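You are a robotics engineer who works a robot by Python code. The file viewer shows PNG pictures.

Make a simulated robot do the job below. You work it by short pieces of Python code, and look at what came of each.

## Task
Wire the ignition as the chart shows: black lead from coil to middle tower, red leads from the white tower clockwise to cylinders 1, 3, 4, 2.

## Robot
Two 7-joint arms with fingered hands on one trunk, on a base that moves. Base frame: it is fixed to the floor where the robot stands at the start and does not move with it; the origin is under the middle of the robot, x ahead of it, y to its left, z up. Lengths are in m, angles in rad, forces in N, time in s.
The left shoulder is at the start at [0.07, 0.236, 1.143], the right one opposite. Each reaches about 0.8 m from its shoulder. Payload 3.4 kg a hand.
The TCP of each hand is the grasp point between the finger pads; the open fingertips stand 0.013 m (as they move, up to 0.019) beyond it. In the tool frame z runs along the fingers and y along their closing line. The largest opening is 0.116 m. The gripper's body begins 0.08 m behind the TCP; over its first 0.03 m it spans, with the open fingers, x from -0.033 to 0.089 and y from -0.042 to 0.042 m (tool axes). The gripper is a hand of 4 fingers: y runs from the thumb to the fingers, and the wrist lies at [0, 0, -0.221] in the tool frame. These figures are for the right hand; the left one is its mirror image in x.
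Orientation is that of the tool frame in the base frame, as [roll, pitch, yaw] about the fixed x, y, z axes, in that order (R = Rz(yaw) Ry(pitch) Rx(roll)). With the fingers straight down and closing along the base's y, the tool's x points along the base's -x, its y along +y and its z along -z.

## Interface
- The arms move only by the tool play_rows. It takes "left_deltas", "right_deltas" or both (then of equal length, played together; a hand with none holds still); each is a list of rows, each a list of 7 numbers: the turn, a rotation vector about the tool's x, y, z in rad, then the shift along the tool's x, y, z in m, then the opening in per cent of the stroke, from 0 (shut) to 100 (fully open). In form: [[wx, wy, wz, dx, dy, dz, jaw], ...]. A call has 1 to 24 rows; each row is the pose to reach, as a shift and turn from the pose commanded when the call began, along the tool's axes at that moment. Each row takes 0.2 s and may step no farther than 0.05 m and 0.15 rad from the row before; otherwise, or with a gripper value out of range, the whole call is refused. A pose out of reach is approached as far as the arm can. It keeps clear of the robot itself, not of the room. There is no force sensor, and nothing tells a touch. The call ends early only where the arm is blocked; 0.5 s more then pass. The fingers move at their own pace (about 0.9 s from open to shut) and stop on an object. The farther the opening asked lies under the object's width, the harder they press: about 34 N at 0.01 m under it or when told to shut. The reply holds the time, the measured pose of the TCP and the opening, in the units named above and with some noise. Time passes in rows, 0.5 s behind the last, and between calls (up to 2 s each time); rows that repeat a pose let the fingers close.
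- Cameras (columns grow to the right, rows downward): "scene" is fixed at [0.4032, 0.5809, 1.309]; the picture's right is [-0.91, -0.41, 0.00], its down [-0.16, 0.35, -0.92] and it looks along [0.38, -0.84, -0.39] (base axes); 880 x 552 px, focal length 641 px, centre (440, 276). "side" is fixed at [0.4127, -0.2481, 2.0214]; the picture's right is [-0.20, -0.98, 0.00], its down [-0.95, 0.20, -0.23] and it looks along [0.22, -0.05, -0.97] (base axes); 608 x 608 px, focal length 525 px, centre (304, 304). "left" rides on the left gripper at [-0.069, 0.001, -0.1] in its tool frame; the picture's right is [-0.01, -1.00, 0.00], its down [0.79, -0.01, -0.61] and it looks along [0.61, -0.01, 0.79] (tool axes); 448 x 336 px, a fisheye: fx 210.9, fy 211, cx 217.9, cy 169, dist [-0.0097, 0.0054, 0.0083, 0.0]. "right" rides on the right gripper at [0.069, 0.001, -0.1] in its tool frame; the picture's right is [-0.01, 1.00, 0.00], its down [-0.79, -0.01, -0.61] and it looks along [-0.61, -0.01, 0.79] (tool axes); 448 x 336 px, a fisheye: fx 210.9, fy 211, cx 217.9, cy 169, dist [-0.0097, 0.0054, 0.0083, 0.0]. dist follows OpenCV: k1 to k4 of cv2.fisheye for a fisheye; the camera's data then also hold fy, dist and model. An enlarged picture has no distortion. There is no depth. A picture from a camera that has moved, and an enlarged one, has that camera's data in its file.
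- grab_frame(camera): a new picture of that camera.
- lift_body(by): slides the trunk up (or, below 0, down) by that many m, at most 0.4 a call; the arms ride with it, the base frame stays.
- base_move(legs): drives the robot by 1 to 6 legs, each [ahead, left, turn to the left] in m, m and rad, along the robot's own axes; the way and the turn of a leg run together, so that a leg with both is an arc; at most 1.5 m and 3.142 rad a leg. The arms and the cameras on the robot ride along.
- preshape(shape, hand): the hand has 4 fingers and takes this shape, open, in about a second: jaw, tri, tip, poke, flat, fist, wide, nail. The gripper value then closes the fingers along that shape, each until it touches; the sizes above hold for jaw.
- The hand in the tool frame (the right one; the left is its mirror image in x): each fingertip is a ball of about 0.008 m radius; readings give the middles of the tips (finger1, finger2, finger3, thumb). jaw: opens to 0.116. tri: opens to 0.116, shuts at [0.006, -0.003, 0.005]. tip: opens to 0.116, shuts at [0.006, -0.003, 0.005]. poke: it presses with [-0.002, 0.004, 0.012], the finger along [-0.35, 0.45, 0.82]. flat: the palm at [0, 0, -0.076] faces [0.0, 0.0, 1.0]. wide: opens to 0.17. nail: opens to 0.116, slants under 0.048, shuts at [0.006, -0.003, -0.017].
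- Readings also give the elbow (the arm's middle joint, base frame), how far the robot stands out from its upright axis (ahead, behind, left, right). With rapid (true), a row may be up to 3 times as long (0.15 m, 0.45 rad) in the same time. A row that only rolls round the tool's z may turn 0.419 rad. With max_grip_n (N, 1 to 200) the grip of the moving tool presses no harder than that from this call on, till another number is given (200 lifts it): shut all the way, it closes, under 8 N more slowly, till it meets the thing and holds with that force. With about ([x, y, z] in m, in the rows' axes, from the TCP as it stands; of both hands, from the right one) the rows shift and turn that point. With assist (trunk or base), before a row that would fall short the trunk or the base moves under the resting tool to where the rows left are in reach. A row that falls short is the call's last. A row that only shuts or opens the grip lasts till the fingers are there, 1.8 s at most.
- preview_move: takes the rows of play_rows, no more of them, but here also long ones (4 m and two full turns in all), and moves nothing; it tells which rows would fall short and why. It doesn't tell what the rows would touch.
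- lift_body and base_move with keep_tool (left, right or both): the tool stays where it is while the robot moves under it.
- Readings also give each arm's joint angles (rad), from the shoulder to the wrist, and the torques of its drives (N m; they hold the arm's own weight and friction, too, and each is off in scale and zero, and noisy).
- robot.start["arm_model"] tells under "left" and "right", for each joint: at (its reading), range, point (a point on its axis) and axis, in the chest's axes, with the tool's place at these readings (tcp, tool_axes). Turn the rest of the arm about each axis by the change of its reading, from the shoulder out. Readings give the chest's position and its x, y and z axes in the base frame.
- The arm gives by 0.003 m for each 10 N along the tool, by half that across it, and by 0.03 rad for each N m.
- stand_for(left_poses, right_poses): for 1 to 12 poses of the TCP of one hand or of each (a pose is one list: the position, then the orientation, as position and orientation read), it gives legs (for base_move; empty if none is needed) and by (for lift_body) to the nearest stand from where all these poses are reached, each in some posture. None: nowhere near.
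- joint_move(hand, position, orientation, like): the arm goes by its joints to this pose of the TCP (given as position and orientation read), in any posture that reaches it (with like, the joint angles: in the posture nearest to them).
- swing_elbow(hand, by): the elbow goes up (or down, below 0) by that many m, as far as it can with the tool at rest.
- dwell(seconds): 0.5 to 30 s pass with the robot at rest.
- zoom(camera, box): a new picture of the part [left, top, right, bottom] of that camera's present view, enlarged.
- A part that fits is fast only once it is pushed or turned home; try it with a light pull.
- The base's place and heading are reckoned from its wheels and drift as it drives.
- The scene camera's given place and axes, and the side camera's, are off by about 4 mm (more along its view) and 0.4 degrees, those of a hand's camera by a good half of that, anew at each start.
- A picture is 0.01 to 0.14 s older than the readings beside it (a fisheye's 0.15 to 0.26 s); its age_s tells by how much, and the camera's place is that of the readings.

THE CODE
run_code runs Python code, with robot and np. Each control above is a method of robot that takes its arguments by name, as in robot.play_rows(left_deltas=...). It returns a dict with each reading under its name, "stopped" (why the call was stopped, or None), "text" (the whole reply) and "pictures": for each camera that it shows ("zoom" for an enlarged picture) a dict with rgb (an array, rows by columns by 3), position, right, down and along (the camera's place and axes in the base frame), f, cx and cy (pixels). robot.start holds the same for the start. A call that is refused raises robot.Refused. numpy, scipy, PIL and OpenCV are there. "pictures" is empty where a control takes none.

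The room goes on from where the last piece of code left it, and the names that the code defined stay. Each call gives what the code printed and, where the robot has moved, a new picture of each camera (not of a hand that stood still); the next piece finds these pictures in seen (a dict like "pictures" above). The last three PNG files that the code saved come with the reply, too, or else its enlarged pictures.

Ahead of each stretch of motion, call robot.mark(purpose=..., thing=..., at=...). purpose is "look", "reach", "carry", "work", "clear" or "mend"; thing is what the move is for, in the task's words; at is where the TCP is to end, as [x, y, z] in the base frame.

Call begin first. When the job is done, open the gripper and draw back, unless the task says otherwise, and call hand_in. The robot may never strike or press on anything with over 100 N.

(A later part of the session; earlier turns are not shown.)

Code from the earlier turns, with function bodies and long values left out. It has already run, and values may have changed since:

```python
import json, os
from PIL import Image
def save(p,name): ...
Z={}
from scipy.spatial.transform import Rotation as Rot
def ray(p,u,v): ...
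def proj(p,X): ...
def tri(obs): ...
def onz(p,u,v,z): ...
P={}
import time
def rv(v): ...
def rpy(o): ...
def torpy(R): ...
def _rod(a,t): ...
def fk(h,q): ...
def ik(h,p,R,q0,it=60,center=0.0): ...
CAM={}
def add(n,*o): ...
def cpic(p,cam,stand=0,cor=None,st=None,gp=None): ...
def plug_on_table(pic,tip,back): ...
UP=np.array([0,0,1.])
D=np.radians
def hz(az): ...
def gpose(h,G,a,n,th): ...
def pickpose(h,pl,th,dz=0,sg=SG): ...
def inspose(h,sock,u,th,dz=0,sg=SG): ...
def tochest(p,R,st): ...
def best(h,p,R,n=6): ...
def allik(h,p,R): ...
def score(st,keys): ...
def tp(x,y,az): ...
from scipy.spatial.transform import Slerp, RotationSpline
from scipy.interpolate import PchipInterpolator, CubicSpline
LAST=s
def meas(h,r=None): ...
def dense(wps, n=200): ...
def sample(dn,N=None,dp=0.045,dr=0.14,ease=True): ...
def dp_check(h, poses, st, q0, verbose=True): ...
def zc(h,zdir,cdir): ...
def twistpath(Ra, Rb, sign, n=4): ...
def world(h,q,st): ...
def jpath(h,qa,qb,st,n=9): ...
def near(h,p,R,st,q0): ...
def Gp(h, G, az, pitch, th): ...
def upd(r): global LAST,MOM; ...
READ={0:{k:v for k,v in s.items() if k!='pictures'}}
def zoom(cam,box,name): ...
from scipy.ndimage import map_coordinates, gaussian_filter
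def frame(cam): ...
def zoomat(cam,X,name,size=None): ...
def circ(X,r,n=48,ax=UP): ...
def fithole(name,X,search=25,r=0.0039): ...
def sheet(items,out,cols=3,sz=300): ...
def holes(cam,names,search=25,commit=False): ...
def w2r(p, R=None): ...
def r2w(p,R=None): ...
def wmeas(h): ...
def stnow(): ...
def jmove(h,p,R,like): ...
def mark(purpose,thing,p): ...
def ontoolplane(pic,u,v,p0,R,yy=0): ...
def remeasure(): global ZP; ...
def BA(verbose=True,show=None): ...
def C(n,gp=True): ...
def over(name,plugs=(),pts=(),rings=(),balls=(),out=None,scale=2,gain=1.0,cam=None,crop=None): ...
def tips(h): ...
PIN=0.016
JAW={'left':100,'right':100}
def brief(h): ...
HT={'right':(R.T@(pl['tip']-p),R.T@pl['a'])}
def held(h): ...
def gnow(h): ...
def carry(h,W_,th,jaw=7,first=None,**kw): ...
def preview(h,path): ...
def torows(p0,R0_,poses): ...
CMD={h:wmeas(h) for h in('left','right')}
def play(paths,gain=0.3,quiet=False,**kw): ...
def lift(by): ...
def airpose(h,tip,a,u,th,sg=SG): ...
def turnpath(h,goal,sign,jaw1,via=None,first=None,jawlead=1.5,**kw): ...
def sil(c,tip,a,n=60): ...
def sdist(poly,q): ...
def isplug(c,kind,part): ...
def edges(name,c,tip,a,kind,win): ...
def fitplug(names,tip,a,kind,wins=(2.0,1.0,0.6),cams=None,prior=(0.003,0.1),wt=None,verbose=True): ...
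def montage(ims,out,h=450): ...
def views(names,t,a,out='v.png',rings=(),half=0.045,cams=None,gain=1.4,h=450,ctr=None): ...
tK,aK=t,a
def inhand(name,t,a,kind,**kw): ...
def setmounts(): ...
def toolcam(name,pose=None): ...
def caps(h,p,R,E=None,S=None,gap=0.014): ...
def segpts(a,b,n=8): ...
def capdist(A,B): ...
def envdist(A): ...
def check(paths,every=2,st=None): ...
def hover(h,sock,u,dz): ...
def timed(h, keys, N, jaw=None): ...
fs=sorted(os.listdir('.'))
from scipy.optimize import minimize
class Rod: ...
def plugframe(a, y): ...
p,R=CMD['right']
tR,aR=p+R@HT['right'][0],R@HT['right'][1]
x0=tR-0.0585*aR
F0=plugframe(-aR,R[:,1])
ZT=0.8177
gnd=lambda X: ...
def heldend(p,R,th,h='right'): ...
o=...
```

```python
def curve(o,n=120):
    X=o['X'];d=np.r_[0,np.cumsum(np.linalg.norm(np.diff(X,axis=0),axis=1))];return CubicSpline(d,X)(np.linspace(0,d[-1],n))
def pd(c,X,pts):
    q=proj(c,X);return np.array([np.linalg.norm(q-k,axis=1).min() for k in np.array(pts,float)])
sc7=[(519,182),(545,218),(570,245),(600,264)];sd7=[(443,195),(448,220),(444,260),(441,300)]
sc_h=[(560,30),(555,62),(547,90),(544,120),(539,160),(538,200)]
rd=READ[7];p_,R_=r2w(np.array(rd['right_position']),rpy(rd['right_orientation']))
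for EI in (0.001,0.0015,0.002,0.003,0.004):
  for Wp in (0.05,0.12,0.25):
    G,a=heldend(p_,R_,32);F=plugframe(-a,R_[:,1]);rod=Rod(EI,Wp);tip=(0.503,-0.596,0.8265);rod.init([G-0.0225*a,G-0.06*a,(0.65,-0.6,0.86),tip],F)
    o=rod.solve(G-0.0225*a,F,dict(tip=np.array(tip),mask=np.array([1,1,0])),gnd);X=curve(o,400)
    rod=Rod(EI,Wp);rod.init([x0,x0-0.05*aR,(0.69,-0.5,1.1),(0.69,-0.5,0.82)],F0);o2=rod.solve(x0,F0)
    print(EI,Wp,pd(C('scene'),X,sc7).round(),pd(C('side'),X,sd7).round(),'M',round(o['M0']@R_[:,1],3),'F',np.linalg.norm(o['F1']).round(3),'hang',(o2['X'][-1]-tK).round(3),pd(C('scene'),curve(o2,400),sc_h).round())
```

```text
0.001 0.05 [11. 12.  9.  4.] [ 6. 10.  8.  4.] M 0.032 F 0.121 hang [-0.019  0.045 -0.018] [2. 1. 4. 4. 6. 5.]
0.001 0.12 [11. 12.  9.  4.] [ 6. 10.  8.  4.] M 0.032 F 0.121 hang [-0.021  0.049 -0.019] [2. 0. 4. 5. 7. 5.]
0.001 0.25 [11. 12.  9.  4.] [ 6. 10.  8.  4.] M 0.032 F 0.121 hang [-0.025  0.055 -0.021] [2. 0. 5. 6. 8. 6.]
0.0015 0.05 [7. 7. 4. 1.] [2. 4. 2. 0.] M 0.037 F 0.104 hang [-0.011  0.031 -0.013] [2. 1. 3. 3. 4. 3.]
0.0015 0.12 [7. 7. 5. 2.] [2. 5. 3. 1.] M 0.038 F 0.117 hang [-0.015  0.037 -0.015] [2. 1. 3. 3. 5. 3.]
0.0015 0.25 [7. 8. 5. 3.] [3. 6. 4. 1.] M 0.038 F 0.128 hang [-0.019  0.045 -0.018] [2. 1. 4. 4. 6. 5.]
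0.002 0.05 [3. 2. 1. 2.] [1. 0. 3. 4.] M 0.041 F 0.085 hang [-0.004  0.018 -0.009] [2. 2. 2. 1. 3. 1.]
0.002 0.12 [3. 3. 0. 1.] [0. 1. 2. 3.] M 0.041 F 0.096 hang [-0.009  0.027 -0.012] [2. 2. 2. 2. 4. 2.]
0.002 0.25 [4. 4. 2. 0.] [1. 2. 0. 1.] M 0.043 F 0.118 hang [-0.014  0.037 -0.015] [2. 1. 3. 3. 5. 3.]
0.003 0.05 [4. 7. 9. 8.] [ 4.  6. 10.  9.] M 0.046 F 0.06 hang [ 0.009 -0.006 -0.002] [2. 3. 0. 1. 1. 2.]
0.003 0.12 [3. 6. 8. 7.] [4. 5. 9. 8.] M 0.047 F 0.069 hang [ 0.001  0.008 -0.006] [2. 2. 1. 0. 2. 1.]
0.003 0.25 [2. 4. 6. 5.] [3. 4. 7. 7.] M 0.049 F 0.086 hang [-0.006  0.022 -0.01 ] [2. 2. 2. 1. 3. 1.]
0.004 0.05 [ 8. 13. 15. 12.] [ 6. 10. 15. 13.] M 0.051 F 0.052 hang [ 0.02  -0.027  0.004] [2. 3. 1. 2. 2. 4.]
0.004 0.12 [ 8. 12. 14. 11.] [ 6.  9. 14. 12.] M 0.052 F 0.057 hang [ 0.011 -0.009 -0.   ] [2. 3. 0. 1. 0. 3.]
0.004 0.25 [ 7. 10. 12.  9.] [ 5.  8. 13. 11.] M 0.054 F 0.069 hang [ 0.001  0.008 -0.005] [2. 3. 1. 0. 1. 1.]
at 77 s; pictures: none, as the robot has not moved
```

```python
EI_,WP_=0.0023,0.12
def timed(h,keys,N,jaw=None):
    ph=np.array([0]+[k[0] for k in keys]);ps=np.array([CMD[h][0]]+[k[1] for k in keys]);Rs=Rot.from_matrix([CMD[h][1]]+[k[2] for k in keys])
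    w=np.ones(N);w[0]=0.55;w[-1]=0.45;u=np.clip(np.cumsum(w)/w.sum(),0,ph[-1])
    pp=PchipInterpolator(ph,ps)(u);RR=Slerp(ph,Rs)(u).as_matrix()
    jj=np.full(N,JAW[h]) if jaw is None else np.interp(u,[0]+[j[0] for j in jaw],[JAW[h]]+[j[1] for j in jaw])
    out=[(a,b,float(c)) for a,b,c in zip(pp,RR,jj)]
    seq=[(*CMD[h],0)]+out;print(h,'max step %.3f %.3f'%(max(np.linalg.norm(a[0]-b[0]) for a,b in zip(seq,seq[1:])),max(Rot.from_matrix(a[1].T@b[1]).magnitude() for a,b in zip(seq,seq[1:]))))
    return out
def cableclear(X,h,p,R,skip):
    A=[c for c in caps(h,p,R)];Y=X[skip[0]:len(X)-skip[1]];best=(9,)
    for c in A:
        d=np.linalg.norm(Y[:,None]-segpts(c[1],c[2],6)[None],axis=2).min()-c[3]-0.0035
        if d<best[0]:best=(round(float(d),3),c[0])
    return best
def base_of(h,p,R):
    t,a=p+R@HT[h][0],R@HT[h][1];return t-0.0585*a,plugframe(-a,R[:,1])
def dualsim(pR,pL,every=2):
    rod=Rod(EI_,WP_);x0,F0=base_of('right',*CMD['right']);rod.init([x0,x0+0.05*F0[:,2],(0.69,-0.5,1.1),(0.69,-0.5,0.82)],F0);o=rod.solve(x0,F0)
    p,R=CMD['left'];Frel=R.T@plugframe(R@HT['left'][1],o['Q'][-1][:,1]);out=[]
    for k,(a,b) in enumerate(zip(pR,pL)):
        x0,F0=base_of('right',*a[:2]);p,R=b[:2];G=p+R@(HT['left'][0]-0.036*HT['left'][1])
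        o=rod.solve(x0,F0,dict(G=G,R=R@Frel));X=curve(o);out.append(X)
        if k%every==0 or k==len(pR)-1: print(k,'Mright %.3f Mleft %.3f F %.2f'%(o['M0']@a[1][:,1],o['M1']@R[:,1],np.linalg.norm(o['F1'])),'clearR',cableclear(X,'right',*a[:2],(5,20)),'clearL',cableclear(X,'left',p,R,(5,20)),'mid',X[52].round(3),'zmin',X[:100,2].min().round(3))
    return out
N=24
kL=[(0.2,*Gp('left',(0.69,-0.47,0.90),133,90,64)),(0.42,*Gp('left',(0.69,-0.36,0.99),136,90,64)),(0.62,*Gp('left',(0.685,-0.2,1.035),142,90,64)),(0.82,*Gp('left',(0.68,-0.06,1.022),152,90,64)),(0.92,*hover('left','COIL',158,0.024))]
kR=[(0.2,*Gp('right',(0.615,-0.46,1.265),146,50,65)),(0.42,*Gp('right',(0.61,-0.50,1.25),177,66,65)),(0.62,*Gp('right',(0.635,-0.44,1.19),207,80,65)),(0.82,*Gp('right',(0.65,-0.32,1.10),237,88,65)),(1.0,*Gp('right',(0.652,-0.225,1.04),262,90,65))]
pL=timed('left',kL,N);pR=timed('right',kR,N);check({'left':pL,'right':pR});Xs=dualsim(pR,pL)
```

```text
left max step 0.039 0.046
right max step 0.035 0.125
0 l [ 0.68 -0.48  0.85] (0.26, 0.04) (0.015, 'tip', 'table') r [ 0.62 -0.38  1.29] (0.17, 0.1) (0.2779, 'wrist', 'wall') arms (0.157, 'wrist', 'tip') span 0.45
2 l [ 0.68 -0.47  0.87] (0.31, 0.06) (0.0331, 'tip', 'table') r [ 0.61 -0.42  1.28] (0.11, 0.14) (0.2892, 'wrist', 'wall') arms (0.133, 'wrist', 'tip') span 0.42
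4 l [ 0.68 -0.46  0.9 ] (0.39, 0.07) (0.0563, 'prox', 'block') r [ 0.6  -0.45  1.27] (0.11, 0.14) (0.3025, 'wrist', 'wall') arms (0.112, 'wrist', 'tip') span 0.39
6 l [ 0.68 -0.42  0.93] (0.51, 0.1) (0.0499, 'prox', 'cover') r [ 0.6  -0.48  1.27] (0.1, 0.11) (0.3251, 'wrist', 'wall') arms (0.104, 'wrist', 'tip') span 0.35
8 l [ 0.68 -0.38  0.97] (0.69, 0.1) (0.0557, 'tip', 'cover') r [ 0.59 -0.5   1.26] (0.11, 0.11) (0.3495, 'wrist', 'wall') arms (0.115, 'wrist', 'prox') span 0.33
10 l [ 0.68 -0.32  1.  ] (0.53, 0.1) (0.0665, 'prox', 'T4') r [ 0.59 -0.5   1.25] (0.18, 0.1) (0.3516, 'tip', 'cover') arms (0.137, 'wrist', 'prox') span 0.32
12 l [ 0.67 -0.25  1.02] (0.36, 0.13) (0.054, 'tip', 'T4') r [ 0.61 -0.47  1.22] (0.32, 0.08) (0.3169, 'tip', 'cover') arms (0.168, 'wrist', 'prox') span 0.31
14 l [ 0.67 -0.18  1.03] (0.24, 0.12) (0.0626, 'tip', 'M') r [ 0.62 -0.44  1.18] (0.28, 0.08) (0.2756, 'tip', 'cover') arms (0.204, 'wrist', 'prox') span 0.31
16 l [ 0.67 -0.11  1.03] (0.19, 0.13) (0.0743, 'tip', 'W') r [ 0.63 -0.4   1.14] (0.27, 0.1) (0.2242, 'tip', 'cover') arms (0.213, 'prox', 'prox') span 0.31
18 l [ 0.66 -0.06  1.02] (0.18, 0.21) (0.0549, 'tip', 'COIL') r [ 0.64 -0.34  1.1 ] (0.31, 0.08) (0.1752, 'tip', 'T2') arms (0.204, 'prox', 'tip') span 0.3
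20 l [ 0.66 -0.02  1.01] (0.19, 0.52) (0.045, 'tip', 'COIL') r [ 0.64 -0.3   1.07] (0.43, 0.1) (0.1264, 'tip', 'T2') arms (0.188, 'prox', 'tip') span 0.28
22 l [ 0.66 -0.02  1.01] (0.19, 0.0) (0.0432, 'tip', 'COIL') r [ 0.65 -0.25  1.04] (0.58, 0.12) (0.084, 'tip', 'T2') arms (0.151, 'prox', 'tip') span 0.24
23 l [ 0.66 -0.02  1.01] (0.19, 0.0) (0.0432, 'tip', 'COIL') r [ 0.65 -0.24  1.04] (0.62, 0.06) (0.0752, 'tip', 'T2') arms (0.141, 'prox', 'tip') span 0.23
left [ 1.82  1.53 -2.01  2.32  1.25 -1.03 -1.08] [0.34 0.21 1.25]
right [ 1.47  0.49 -1.52  1.89  1.5  -1.17 -1.6 ] [ 0.55 -0.63  1.23]
0 Mright 0.028 Mleft -0.005 F 0.36 clearR (0.034, 'tip') clearL (0.012, 'box') mid [ 0.696 -0.502  1.092] zmin 0.902
2 Mright 0.017 Mleft -0.015 F 0.52 clearR (0.034, 'tip') clearL (0.023, 'box') mid [ 0.721 -0.53   1.104] zmin 0.92
4 Mright 0.012 Mleft -0.022 F 0.57 clearR (0.034, 'tip') clearL (0.028, 'tip') mid [ 0.745 -0.536  1.114] zmin 0.943
6 Mright 0.008 Mleft -0.028 F 0.61 clearR (0.034, 'tip') clearL (0.029, 'tip') mid [ 0.77  -0.521  1.13 ] zmin 0.976
8 Mright 0.006 Mleft -0.030 F 0.62 clearR (0.034, 'tip') clearL (0.029, 'tip') mid [ 0.787 -0.482  1.152] zmin 1.016
10 Mright 0.005 Mleft -0.029 F 0.62 clearR (0.034, 'tip') clearL (0.029, 'tip') mid [ 0.793 -0.423  1.175] zmin 1.045
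12 Mright 0.003 Mleft -0.025 F 0.61 clearR (0.034, 'tip') clearL (0.028, 'tip') mid [ 0.794 -0.346  1.195] zmin 1.069
14 Mright -0.000 Mleft -0.020 F 0.59 clearR (0.034, 'tip') clearL (0.028, 'tip') mid [ 0.781 -0.274  1.208] zmin 1.078
16 Mright -0.005 Mleft -0.017 F 0.57 clearR (0.034, 'tip') clearL (0.028, 'tip') mid [ 0.766 -0.206  1.206] zmin 1.074
18 Mright -0.012 Mleft -0.010 F 0.56 clearR (0.034, 'tip') clearL (0.023, 'box') mid [ 0.737 -0.144  1.208] zmin 1.067
20 Mright -0.018 Mleft -0.004 F 0.57 clearR (0.034, 'tip') clearL (0.015, 'box') mid [ 0.693 -0.096  1.205] zmin 1.056
22 Mright -0.018 Mleft 0.004 F 0.57 clearR (0.033, 'tip') clearL (0.004, 'box') mid [ 0.621 -0.06   1.188] zmin 1.052
23 Mright -0.016 Mleft 0.005 F 0.56 clearR (0.033, 'tip') clearL (0.004, 'box') mid [ 0.607 -0.052  1.181] zmin 1.049
at 77 s; pictures: none, as the robot has not moved
```

```python
N=20
kL=[(0.2,*Gp('left',(0.69,-0.465,0.89),131,90,64)),(0.44,*Gp('left',(0.69,-0.35,0.985),131,90,64)),(0.66,*Gp('left',(0.688,-0.2,1.03),138,90,64)),(0.88,*Gp('left',(0.68,-0.06,1.02),149,90,64)),(1.0,*hover('left','COIL',152,0.024))]
kR=[(0.2,*Gp('right',(0.62,-0.48,1.275),141,46,65)),(0.44,*Gp('right',(0.615,-0.55,1.27),168,60,65)),(0.66,*Gp('right',(0.625,-0.49,1.225),192,72,65)),(0.88,*Gp('right',(0.635,-0.375,1.16),216,83,65)),(1.0,*Gp('right',(0.64,-0.335,1.13),228,87,65))]
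pL=timed('left',kL,N,jaw=[(0.01,0),(1,0)]);pR=timed('right',kR,N);check({'left':pL,'right':pR});Xs=dualsim(pR,pL)
print(robot.preview_move(left_deltas=torows(*CMD['left'],pL),right_deltas=torows(*CMD['right'],pR))['text'])
```

```text
left max step 0.039 0.046
right max step 0.034 0.116
0 l [ 0.68 -0.48  0.85] (0.26, 0.04) (0.0141, 'tip', 'table') r [ 0.62 -0.39  1.29] (0.17, 0.11) (0.2763, 'wrist', 'wall') arms (0.159, 'wrist', 'tip') span 0.45
2 l [ 0.68 -0.47  0.87] (0.34, 0.07) (0.032, 'tip', 'table') r [ 0.61 -0.44  1.29] (0.08, 0.17) (0.2816, 'wrist', 'wall') arms (0.144, 'wrist', 'tip') span 0.42
4 l [ 0.68 -0.44  0.9 ] (0.46, 0.09) (0.0445, 'prox', 'block') r [ 0.6  -0.49  1.28] (0.07, 0.18) (0.2923, 'wrist', 'wall') arms (0.143, 'wrist', 'tip') span 0.4
6 l [ 0.68 -0.39  0.94] (0.65, 0.12) (0.0412, 'prox', 'cover') r [ 0.6  -0.53  1.28] (0.08, 0.19) (0.3118, 'wrist', 'wall') arms (0.165, 'wrist', 'prox') span 0.37
8 l [ 0.68 -0.33  0.98] (0.58, 0.11) (0.0592, 'tip', 'cover') r [ 0.6  -0.55  1.28] (0.09, 0.09) (0.3332, 'wrist', 'wall') arms (0.199, 'wrist', 'prox') span 0.37
10 l [ 0.68 -0.26  1.01] (0.4, 0.13) (0.0461, 'tip', 'T4') r [ 0.6  -0.53  1.26] (0.19, 0.07) (0.3527, 'wrist', 'wall') arms (0.225, 'wrist', 'prox') span 0.37
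12 l [ 0.67 -0.19  1.03] (0.28, 0.13) (0.0573, 'tip', 'M') r [ 0.61 -0.49  1.23] (0.32, 0.07) (0.33, 'tip', 'cover') arms (0.25, 'wrist', 'prox') span 0.37
14 l [ 0.67 -0.11  1.02] (0.21, 0.13) (0.0715, 'tip', 'W') r [ 0.61 -0.44  1.2 ] (0.32, 0.1) (0.2861, 'tip', 'cover') arms (0.266, 'wrist', 'prox') span 0.38
16 l [ 0.66 -0.05  1.02] (0.2, 0.08) (0.0513, 'tip', 'COIL') r [ 0.62 -0.39  1.16] (0.27, 0.09) (0.243, 'tip', 'cover') arms (0.267, 'prox', 'prox') span 0.37
18 l [ 0.66 -0.02  1.01] (0.22, 0.28) (0.0441, 'tip', 'COIL') r [ 0.63 -0.36  1.13] (0.27, 0.07) (0.2072, 'tip', 'T2') arms (0.264, 'prox', 'prox') span 0.36
19 l [ 0.66 -0.01  1.01] (0.22, 0.16) (0.0432, 'tip', 'COIL') r [ 0.63 -0.35  1.13] (0.27, 0.03) (0.1993, 'tip', 'T2') arms (0.262, 'prox', 'tip') span 0.36
left [ 2.1   1.54 -2.28  2.29  1.33 -0.99 -1.25] [0.34 0.21 1.25]
right [ 1.91  0.81 -1.62  2.24  1.66 -1.26 -0.95] [ 0.5  -0.71  1.32]
0 Mright 0.029 Mleft -0.005 F 0.35 clearR (0.034, 'tip') clearL (0.012, 'box') mid [ 0.696 -0.503  1.092] zmin 0.901
2 Mright 0.021 Mleft -0.015 F 0.49 clearR (0.034, 'tip') clearL (0.024, 'box') mid [ 0.717 -0.536  1.1  ] zmin 0.918
4 Mright 0.019 Mleft -0.022 F 0.53 clearR (0.034, 'tip') clearL (0.028, 'tip') mid [ 0.738 -0.542  1.109] zmin 0.945
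6 Mright 0.020 Mleft -0.027 F 0.54 clearR (0.034, 'tip') clearL (0.028, 'tip') mid [ 0.753 -0.524  1.127] zmin 0.991
8 Mright 0.023 Mleft -0.029 F 0.52 clearR (0.034, 'tip') clearL (0.028, 'tip') mid [ 0.756 -0.479  1.15 ] zmin 1.031
10 Mright 0.020 Mleft -0.028 F 0.52 clearR (0.034, 'tip') clearL (0.028, 'tip') mid [ 0.761 -0.413  1.168] zmin 1.059
12 Mright 0.017 Mleft -0.026 F 0.49 clearR (0.034, 'tip') clearL (0.028, 'tip') mid [ 0.759 -0.34   1.177] zmin 1.073
14 Mright 0.014 Mleft -0.023 F 0.49 clearR (0.034, 'tip') clearL (0.028, 'tip') mid [ 0.752 -0.262  1.178] zmin 1.07
16 Mright 0.009 Mleft -0.018 F 0.51 clearR (0.034, 'tip') clearL (0.028, 'tip') mid [ 0.744 -0.189  1.182] zmin 1.064
18 Mright 0.003 Mleft -0.014 F 0.52 clearR (0.034, 'tip') clearL (0.026, 'box') mid [ 0.732 -0.143  1.183] zmin 1.055
19 Mright 0.002 Mleft -0.013 F 0.52 clearR (0.034, 'tip') clearL (0.025, 'box') mid [ 0.73  -0.135  1.183] zmin 1.052
every row is in reach
left fingertips at the last pose, as now bent (base frame): [[0.649, -0.013, 0.998], [0.675, -0.038, 1.011], [0.688, -0.016, 1.01], [0.654, -0.003, 0.997]]
right fingertips at the last pose, as now bent (base frame): [[0.615, -0.365, 1.121], [0.633, -0.331, 1.131], [0.653, -0.349, 1.131], [0.623, -0.372, 1.12]]
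at 80 s; pictures: scene, side
```

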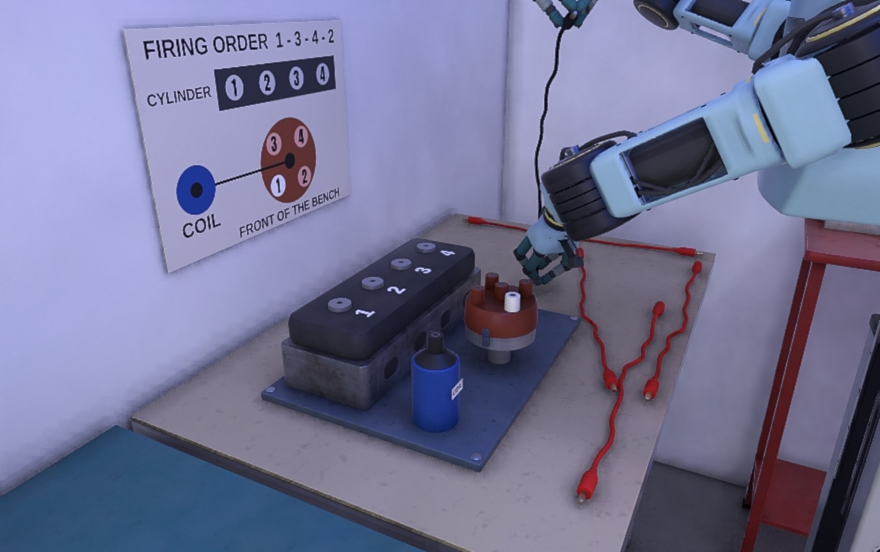

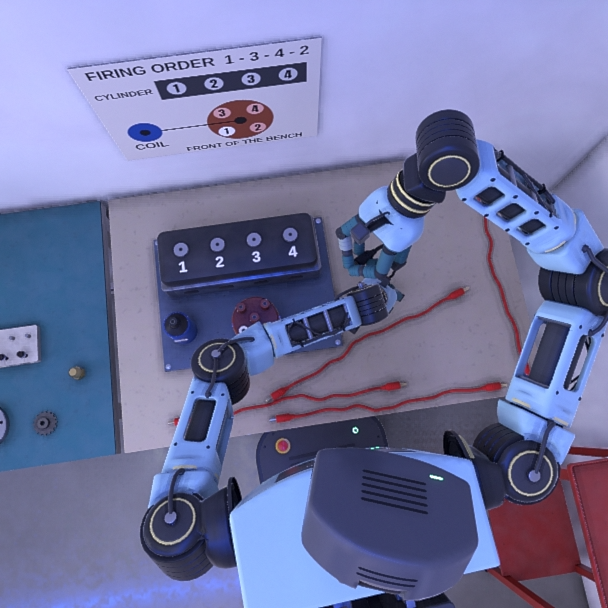

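```python
kL=[(0.2,*Gp('left',(0.69,-0.465,0.892),131,82,64)),(0.44,*Gp('left',(0.69,-0.35,0.988),131,76,64)),(0.66,*Gp('left',(0.688,-0.2,1.03),138,78,64)),(0.88,*Gp('left',(0.68,-0.06,1.02),149,86,64)),(1.0,*hover('left','COIL',152,0.024))]
pL=timed('left',kL,N,jaw=[(0.01,0),(1,0)]);Xs=dualsim(pR,pL,every=3)
mark('carry','black lead',pL[-1][0])
r=play({'left':pL,'right':pR})
def shoot(h,sock,tag,others=()):
    X=P[sock]+UP*0.025;ns=[]
    for cam in ('scene','side',h)+tuple(others):
        n=f'{cam[0] if cam!="scene" else "c"}{tag}';zoomat(cam,X,n,130 if cam==h else None);os.remove(n+'.png');ns.append(n)
    return ns
```

```text
left max step 0.039 0.057
0 Mright 0.029 Mleft -0.004 F 0.35 clearR (0.034, 'tip') clearL (0.011, 'box') mid [ 0.696 -0.504  1.092] zmin 0.901
3 Mright 0.020 Mleft -0.017 F 0.49 clearR (0.034, 'tip') clearL (0.025, 'box') mid [ 0.731 -0.546  1.104] zmin 0.931
6 Mright 0.020 Mleft -0.026 F 0.51 clearR (0.034, 'tip') clearL (0.028, 'tip') mid [ 0.759 -0.535  1.127] zmin 0.993
9 Mright 0.023 Mleft -0.028 F 0.48 clearR (0.034, 'tip') clearL (0.028, 'tip') mid [ 0.767 -0.461  1.154] zmin 1.045
12 Mright 0.019 Mleft -0.027 F 0.48 clearR (0.034, 'tip') clearL (0.028, 'tip') mid [ 0.771 -0.351  1.169] zmin 1.071
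15 Mright 0.012 Mleft -0.022 F 0.49 clearR (0.034, 'tip') clearL (0.028, 'tip') mid [ 0.758 -0.228  1.175] zmin 1.067
18 Mright 0.004 Mleft -0.014 F 0.52 clearR (0.034, 'tip') clearL (0.026, 'box') mid [ 0.734 -0.143  1.182] zmin 1.055
19 Mright 0.002 Mleft -0.013 F 0.52 clearR (0.034, 'tip') clearL (0.025, 'box') mid [ 0.729 -0.134  1.183] zmin 1.052
err [ 0.0002 -0.0003 -0.0002] [-0.0004  0.0034 -0.0002]
left t 85.0 p [ 0.6619 -0.0137  1.005 ] rpy [ 3.14  -0.445 -0.488] gap 0.0141 q [ 1.016  1.531 -1.183  2.29   1.311 -1.03  -1.258] tq [6.64, 3.99, 5.75, 0.34, -0.09, 0.33, -0.12] chest z 1.2546
  tips [[-0.0195, 0.0022, -0.0011], [0.0185, 0.0127, 0.0024], [0.0192, -0.0132, 0.0029], [-0.0189, -0.0073, 0.0003]]
err [ 0.0005  0.001  -0.    ] [-0.0004  0.0011 -0.0029]
right t 85.0 p [ 0.6275 -0.3485  1.1275] rpy [ 3.141  0.383 -2.307] gap 0.0123 q [ 1.96   0.822 -1.669  2.253  1.676 -1.236 -0.946] tq [11.83, -0.46, 7.12, -1.52, -0.14, 0.31, 0.06] chest z 1.2546
  tips [[0.0193, 0.0041, 0.0], [-0.0182, 0.0128, 0.0039], [-0.0186, -0.0132, 0.0037], [0.019, -0.0074, 0.0013]]
at 85 s; pictures: scene, right, left, side
```

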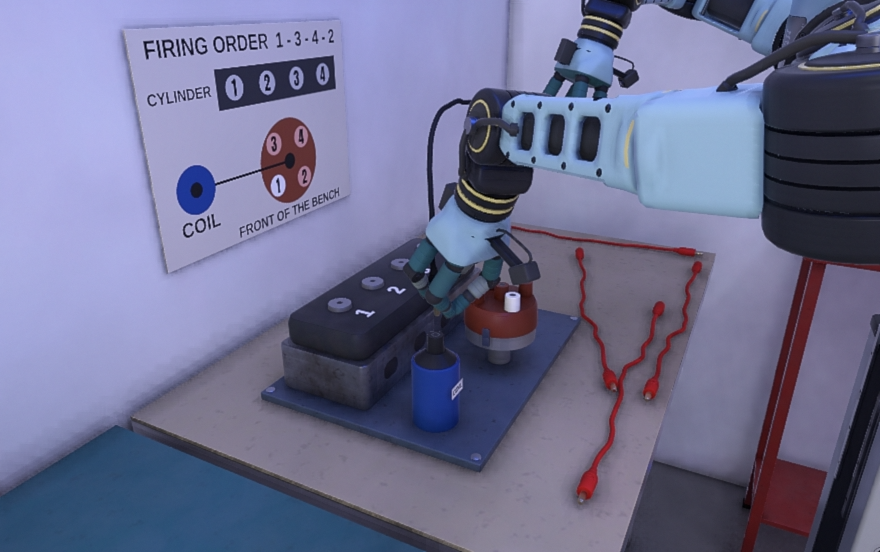

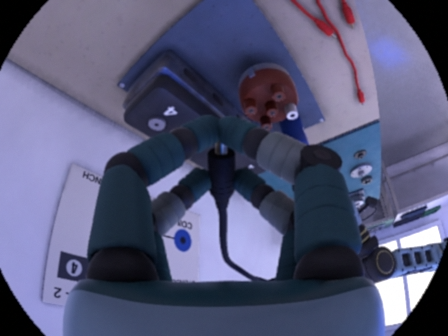

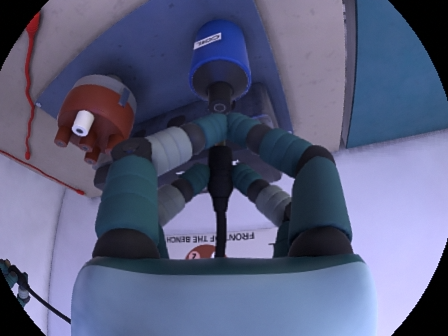

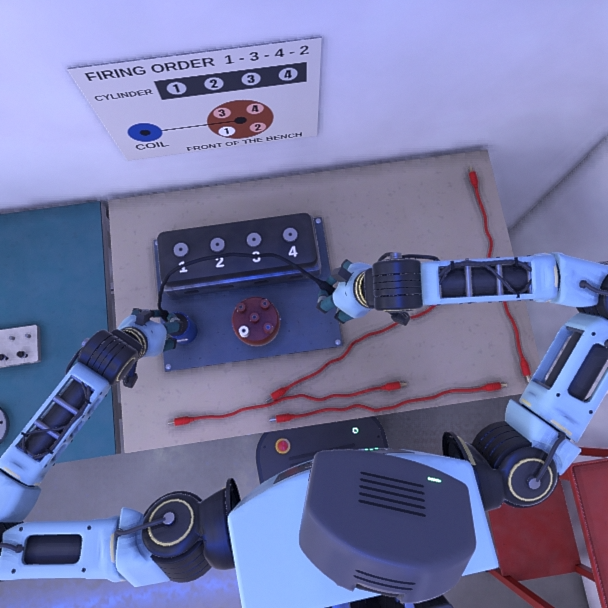

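```python
ns=shoot('left','COIL','19')
HT['left']=inhand('l19',*HT['left'],'black',prior=(0.005,0.1))
p,R=CMD['left'];t,a=p+R@HT['left'][0],R@HT['left'][1];print(t-P['COIL'],a)
cams={'l19':toolcam('l19',(p,R))}
views(ns,t,a,cams=cams,rings=[(P['COIL'],0.0039)],half=0.05,ctr=P['COIL']+UP*0.035,h=600)
```

```text
plug tip [0.0013 0.0013 0.0382] axis [-0.5131  0.005   0.8583] n {'l19': 69} med 0.26
grip s 0.0216 toward camera -0.0018 lateral 0.0011 theta 59.1
[-0.002   0.001   0.0238] [-0.0834  0.0386 -0.9958]
at 88 s; pictures: v.png
```

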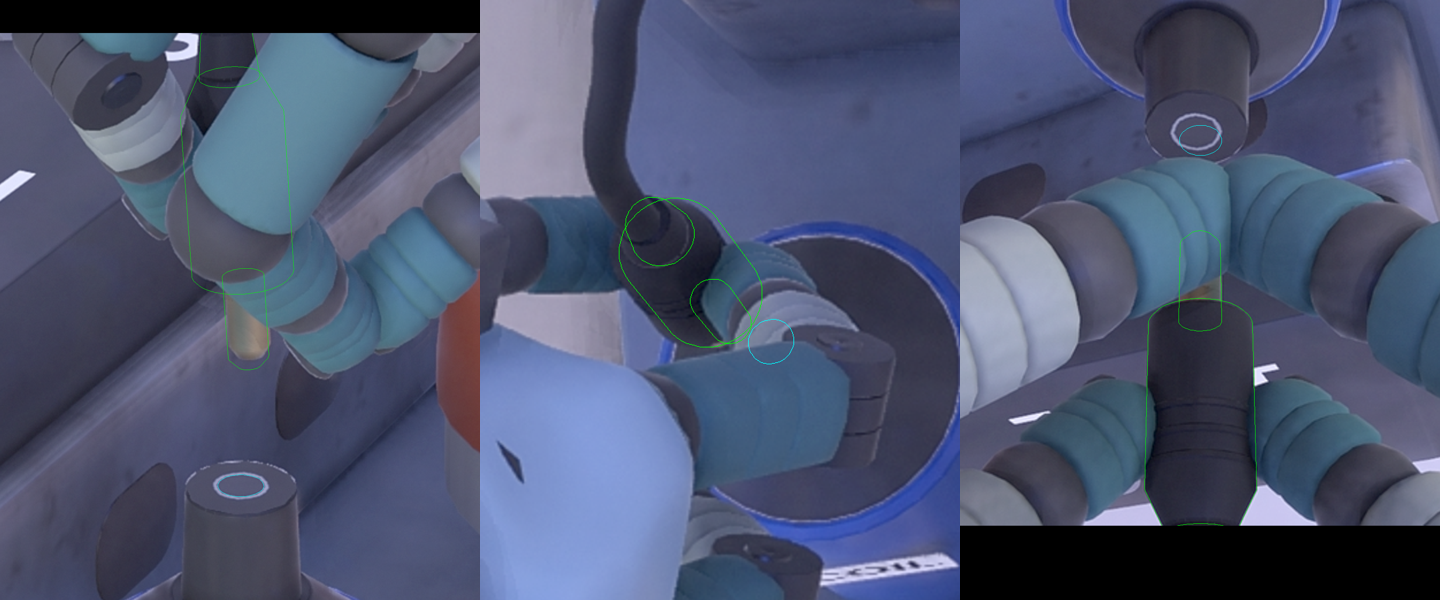

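```python
def fithole_c(name,c,X,search=20,r=0.0039):
    g=gaussian_filter(Z[name]['rgb'].astype(float).mean(2),0.7)
    pi_=proj(c,circ(X,r-0.00045));po=proj(c,circ(X,r+0.00035))
    def f(d):
        v=map_coordinates(g,(po+d-0.5)[:,::-1].T,order=1,mode='nearest')-map_coordinates(g,(pi_+d-0.5)[:,::-1].T,order=1,mode='nearest')
        return -np.mean(np.sign(v)*np.sqrt(np.abs(v)))
    b=min((f(np.array([a,b])),a,b) for a in range(-search,search+1) for b in range(-search,search+1))
    o=minimize(f,np.array(b[1:],float),method='Nelder-Mead',options=dict(initial_simplex=np.array(b[1:],float)+np.array([[0,0],[.7,0],[0,.7]])))
    return proj(c,X)+o.x,o.x,-o.fun
def tie(name,c,X,search=30,minscore=4):
    uv,d,sc=fithole_c(name,c,X,search)
    if sc<minscore: print(name,'hole not found',round(sc,1));return c,np.zeros(3)
    o,dr=ray(c,*uv);sh=X-(o+dr*((X-o)@dr));c=dict(c);c['position']=o+sh;print(name,'hole score %.1f shift'%sc,sh);return c,sh
def locate(h,sock,ns,kind,t=None,a=None,tieto=None,show=True,wt=None):
    p,R=CMD[h]
    if t is None: t,a=p+R@HT[h][0],R@HT[h][1]
    cams={}
    for n in ns:
        if CAM[n] in CMD:
            cams[n],sh=tie(n,toolcam(n,CMD[CAM[n]]),P[(tieto or {}).get(n,sock)])
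            if CAM[n]==h: t=t+sh
        else: cams[n]=C(n)
    t,a=fitplug(ns,t,a,kind,cams=cams,wins=(1.6,0.9,0.5),prior=(0.002,0.1),wt=wt)
    print('tip - hole (mm)',((t-P[sock])*1000).round(1),'tilt deg',np.degrees(a[:2]).round(1))
    if show: views(ns,t,a,cams=cams,rings=[(P[sock],0.0039)],half=0.045,ctr=(P[sock]+t)/2+UP*0.022,h=600)
    return t,a
t,a=locate('left','COIL',ns,'black')
```

```text
l19 hole score 7.7 shift [0.0013 0.0003 0.0011]
plug tip [ 0.6759 -0.0219  0.9735] axis [-0.094   0.0387 -0.9948] n {'c19': 52, 's19': 47, 'l19': 65} med 0.58
tip - hole (mm) [-2.8  2.  26.1] tilt deg [-5.4  2.2]
at 88 s; pictures: v.png
```

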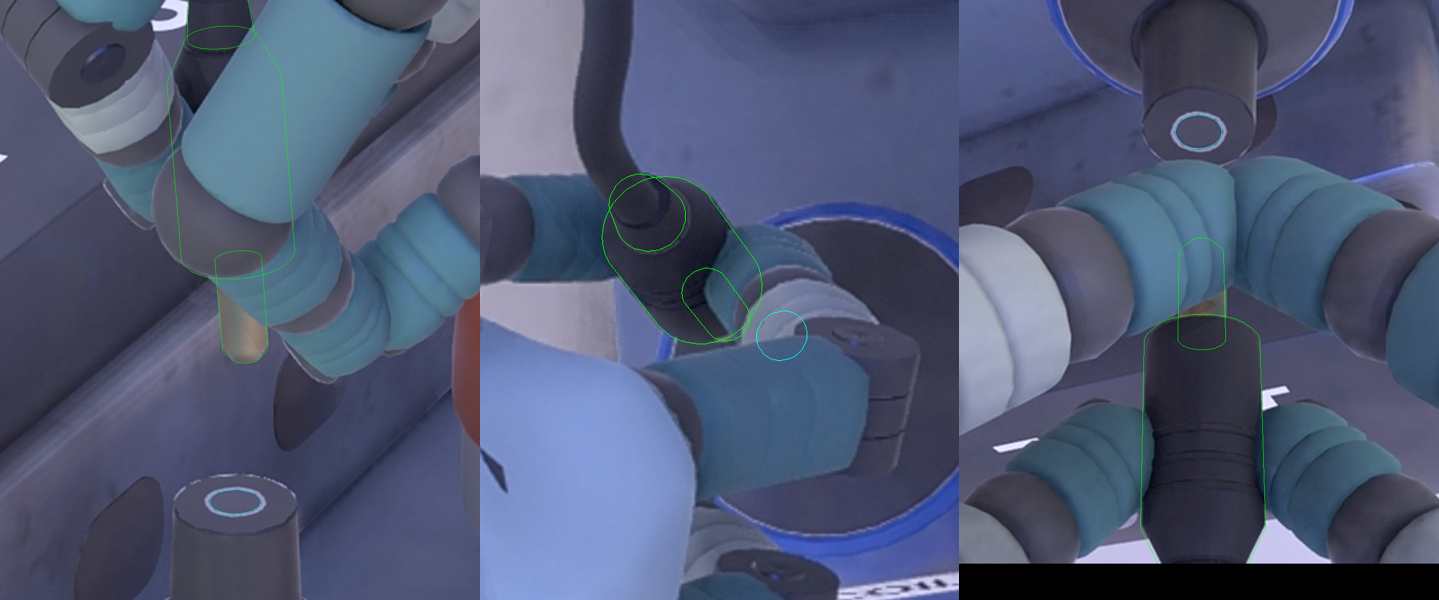

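```python
def aim(h,t,a,goal,upright=True):
    # pose that takes the measured tip t (axis a) to goal with the axis straight down
    p,R=CMD[h];ax=np.cross(a,-UP);dR=rv(ax/(np.linalg.norm(ax)+1e-12)*np.arcsin(min(1,np.linalg.norm(ax)))) if upright else np.eye(3)
    HT[h]=(R.T@(t-p),R.T@a)
    return goal+dR@(p-t),dR@R
def line(h,pose,fr,jaw=None):
    p,R=CMD[h];w=Rot.from_matrix(pose[1]@R.T).as_rotvec()
    return [(p+(pose[0]-p)*f,rv(w*f)@R,JAW[h] if jaw is None else jaw) for f in fr]
g=aim('left',t,a,P['COIL']+UP*0.003)
mark('carry','black lead',g[0])
r=play({'left':line('left',g,[0.35,0.75,1,1])},gain=0)
ns=shoot('left','COIL','20');t,a=locate('left','COIL',['c20','s20'],'black')
```

```text
err [0.0001 0.0001 0.0017] [0.0018 0.0051 0.0026]
left t 88.7 p [ 0.6617 -0.0143  0.9819] rpy [-3.131 -0.543 -0.491] gap 0.0141 q [ 0.935  1.581 -1.248  2.316  1.159 -0.824 -1.206] tq [5.82, 4.68, 4.91, 1.36, -0.25, 0.36, -0.04] chest z 1.2546
  tips [[-0.0195, 0.0022, -0.0011], [0.0185, 0.0127, 0.0024], [0.0192, -0.0132, 0.0029], [-0.0189, -0.0073, 0.0003]]
plug tip [ 0.6785 -0.0245  0.9498] axis [ 0.0034 -0.0173 -0.9998] n {'c20': 36, 's20': 46} med 0.4
tip - hole (mm) [-0.3 -0.6  2.3] tilt deg [ 0.2 -1. ]
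at 90 s; pictures: scene, left, side, v.png
```

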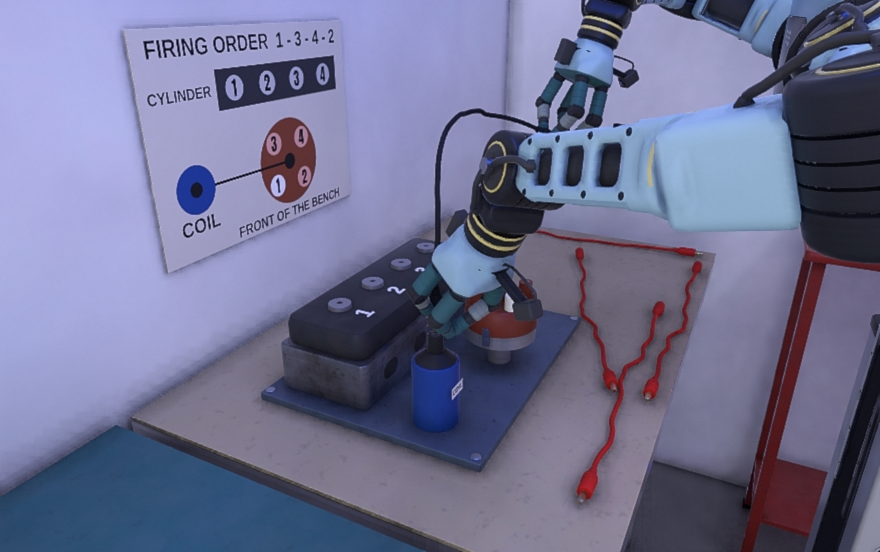

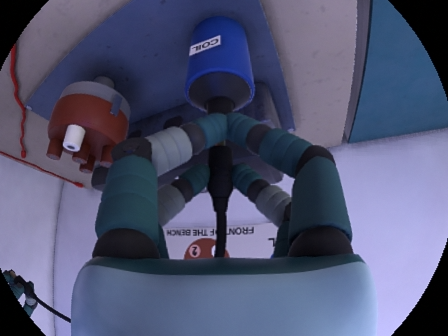

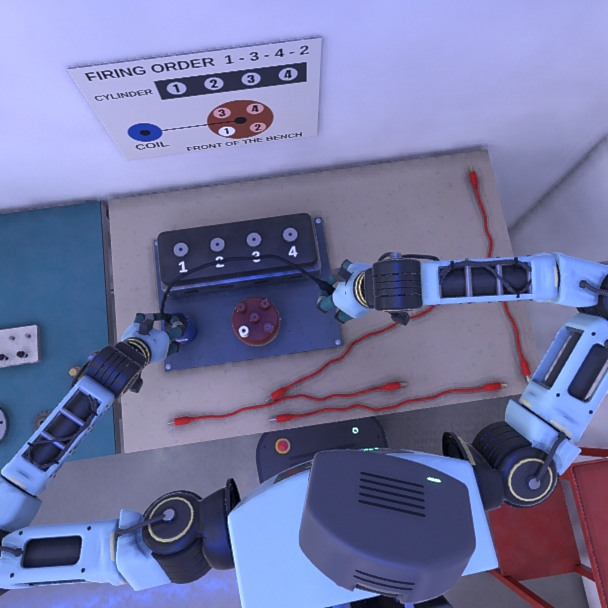

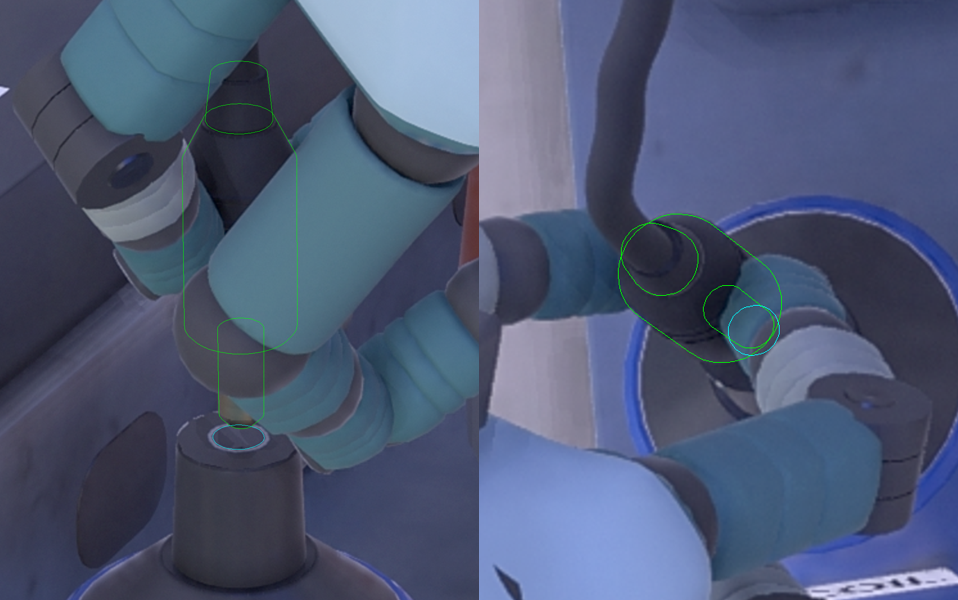

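```python
p,R=CMD['left'];p=p+np.array([0.0002,0.0003,0])
mark('work','black lead',p-UP*0.0215)
tq0=np.array(LAST['left_joint torques'])
r=play({'left':[(p-UP*z,R,0) for z in (0.002,0.005,0.009,0.013,0.017,0.020,0.0215,0.0215)]},gain=0)
def force(h,tq0):
    q=LAST[h+'_joint angles'];pp,RR,pts,ax=fk(h,np.array(q));J=np.cross(ax,pp-pts);d=np.array(LAST[h+'_joint torques'])-tq0
    return -np.linalg.lstsq(J,d,rcond=None)[0]
print('force on hand',force('left',tq0))
ns=shoot('left','COIL','21');print(inhand('l21',*HT['left'],'black',prior=(0.005,0.1)))
views(ns,P['COIL']-UP*PIN,-UP,cams={'l21':toolcam('l21',CMD['left'])},rings=[(P['COIL'],0.0039)],h=600)
```

```text
err [ 0.0011 -0.      0.0051] [-0.0009 -0.0071  0.0047]
left t 91.2 p [ 0.6629 -0.0141  0.9638] rpy [-3.127 -0.555 -0.491] gap 0.0145 q [ 0.899  1.562 -1.274  2.293  1.091 -0.771 -1.182] tq [0.42, 2.85, -0.24, 0.58, 0.53, -1.28, -0.03] chest z 1.2544
  tips [[-0.0195, 0.0022, -0.0011], [0.0185, 0.0127, 0.0024], [0.0192, -0.0132, 0.0029], [-0.0189, -0.0073, 0.0003]]
force on hand [-1.7315  2.6116 16.2329]
plug tip [0.0027 0.0007 0.0375] axis [-0.4696 -0.012   0.8828] n {'l21': 93} med 0.32
grip s 0.0203 toward camera -0.0009 lateral 0.0011 theta 62.0
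(array([0.0027, 0.0007, 0.0375]), array([-0.4696, -0.012 ,  0.8828]))
at 92 s; pictures: scene, left, side, v.png
```

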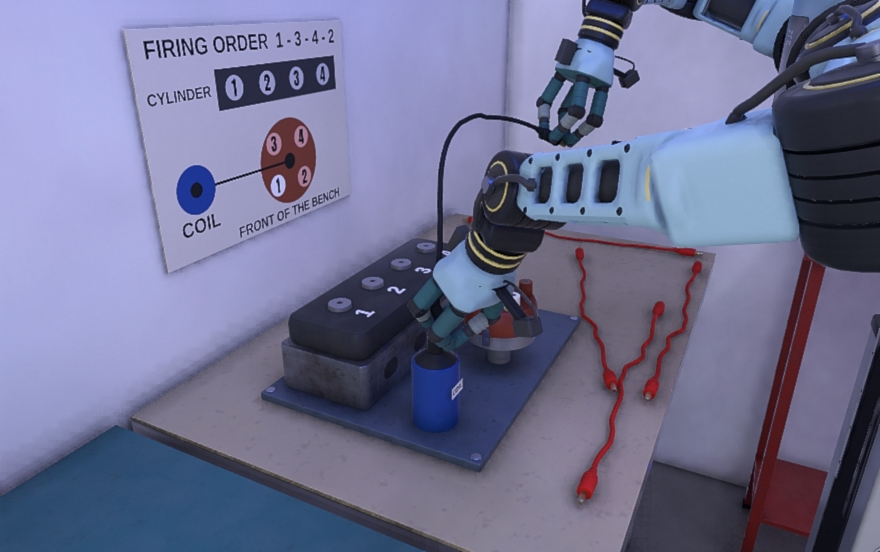

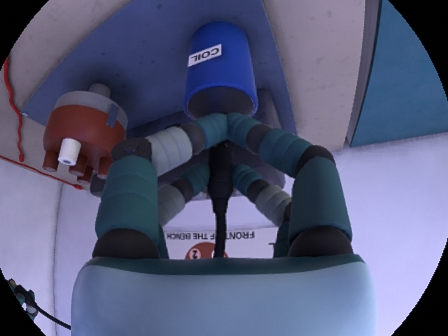

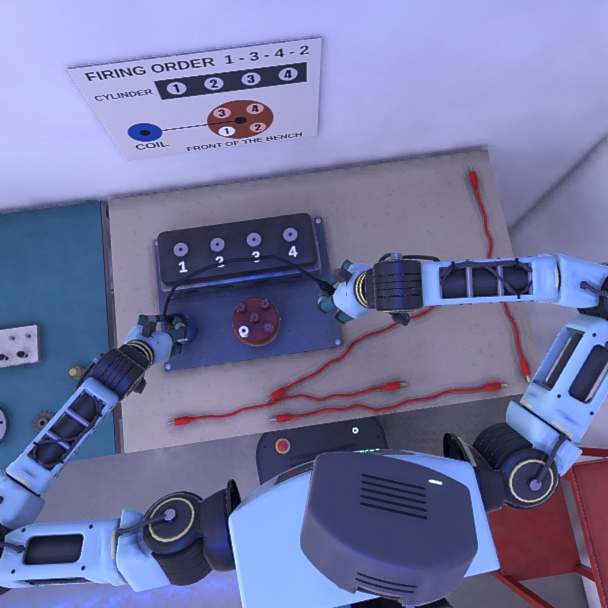

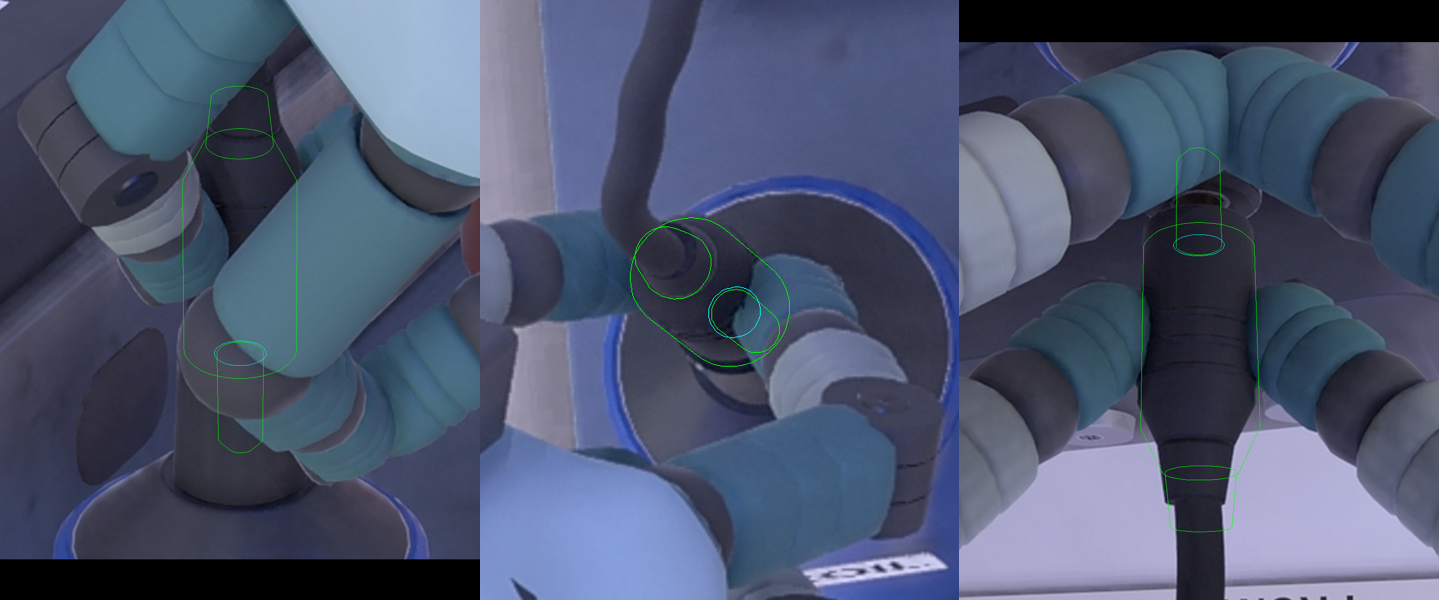

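```python
n=frame('left');p_,R_=wmeas('left');uv=proj(toolcam(n,(p_,R_)),P['COIL']);print(uv)
zoom('left',[uv[0]-30,uv[1]-25,uv[0]+30,uv[1]+35],'l21b');over('l21b',gain=2.0,cam=toolcam('l21b',(p_,R_)))
t,a=fitplug(['c21','s21'],P['COIL']-UP*0.013,-UP,'black');print((t-P['COIL'])*1000)
views(['c21','s21'],t,a,rings=[(P['COIL'],0.0039)],h=700,gain=1.8)
zoomat('right',P['COIL']+UP*0.01,'r21',50)
```

```text
[220.085  148.2827]
plug tip [ 0.6787 -0.022   0.9344] axis [ 0.0041  0.0681 -0.9977] n {'c21': 34, 's21': 48} med 0.45
[ -0.0199   1.9033 -13.0858]
at 96 s; pictures: l21b_o.png, v.png, r21.png
```

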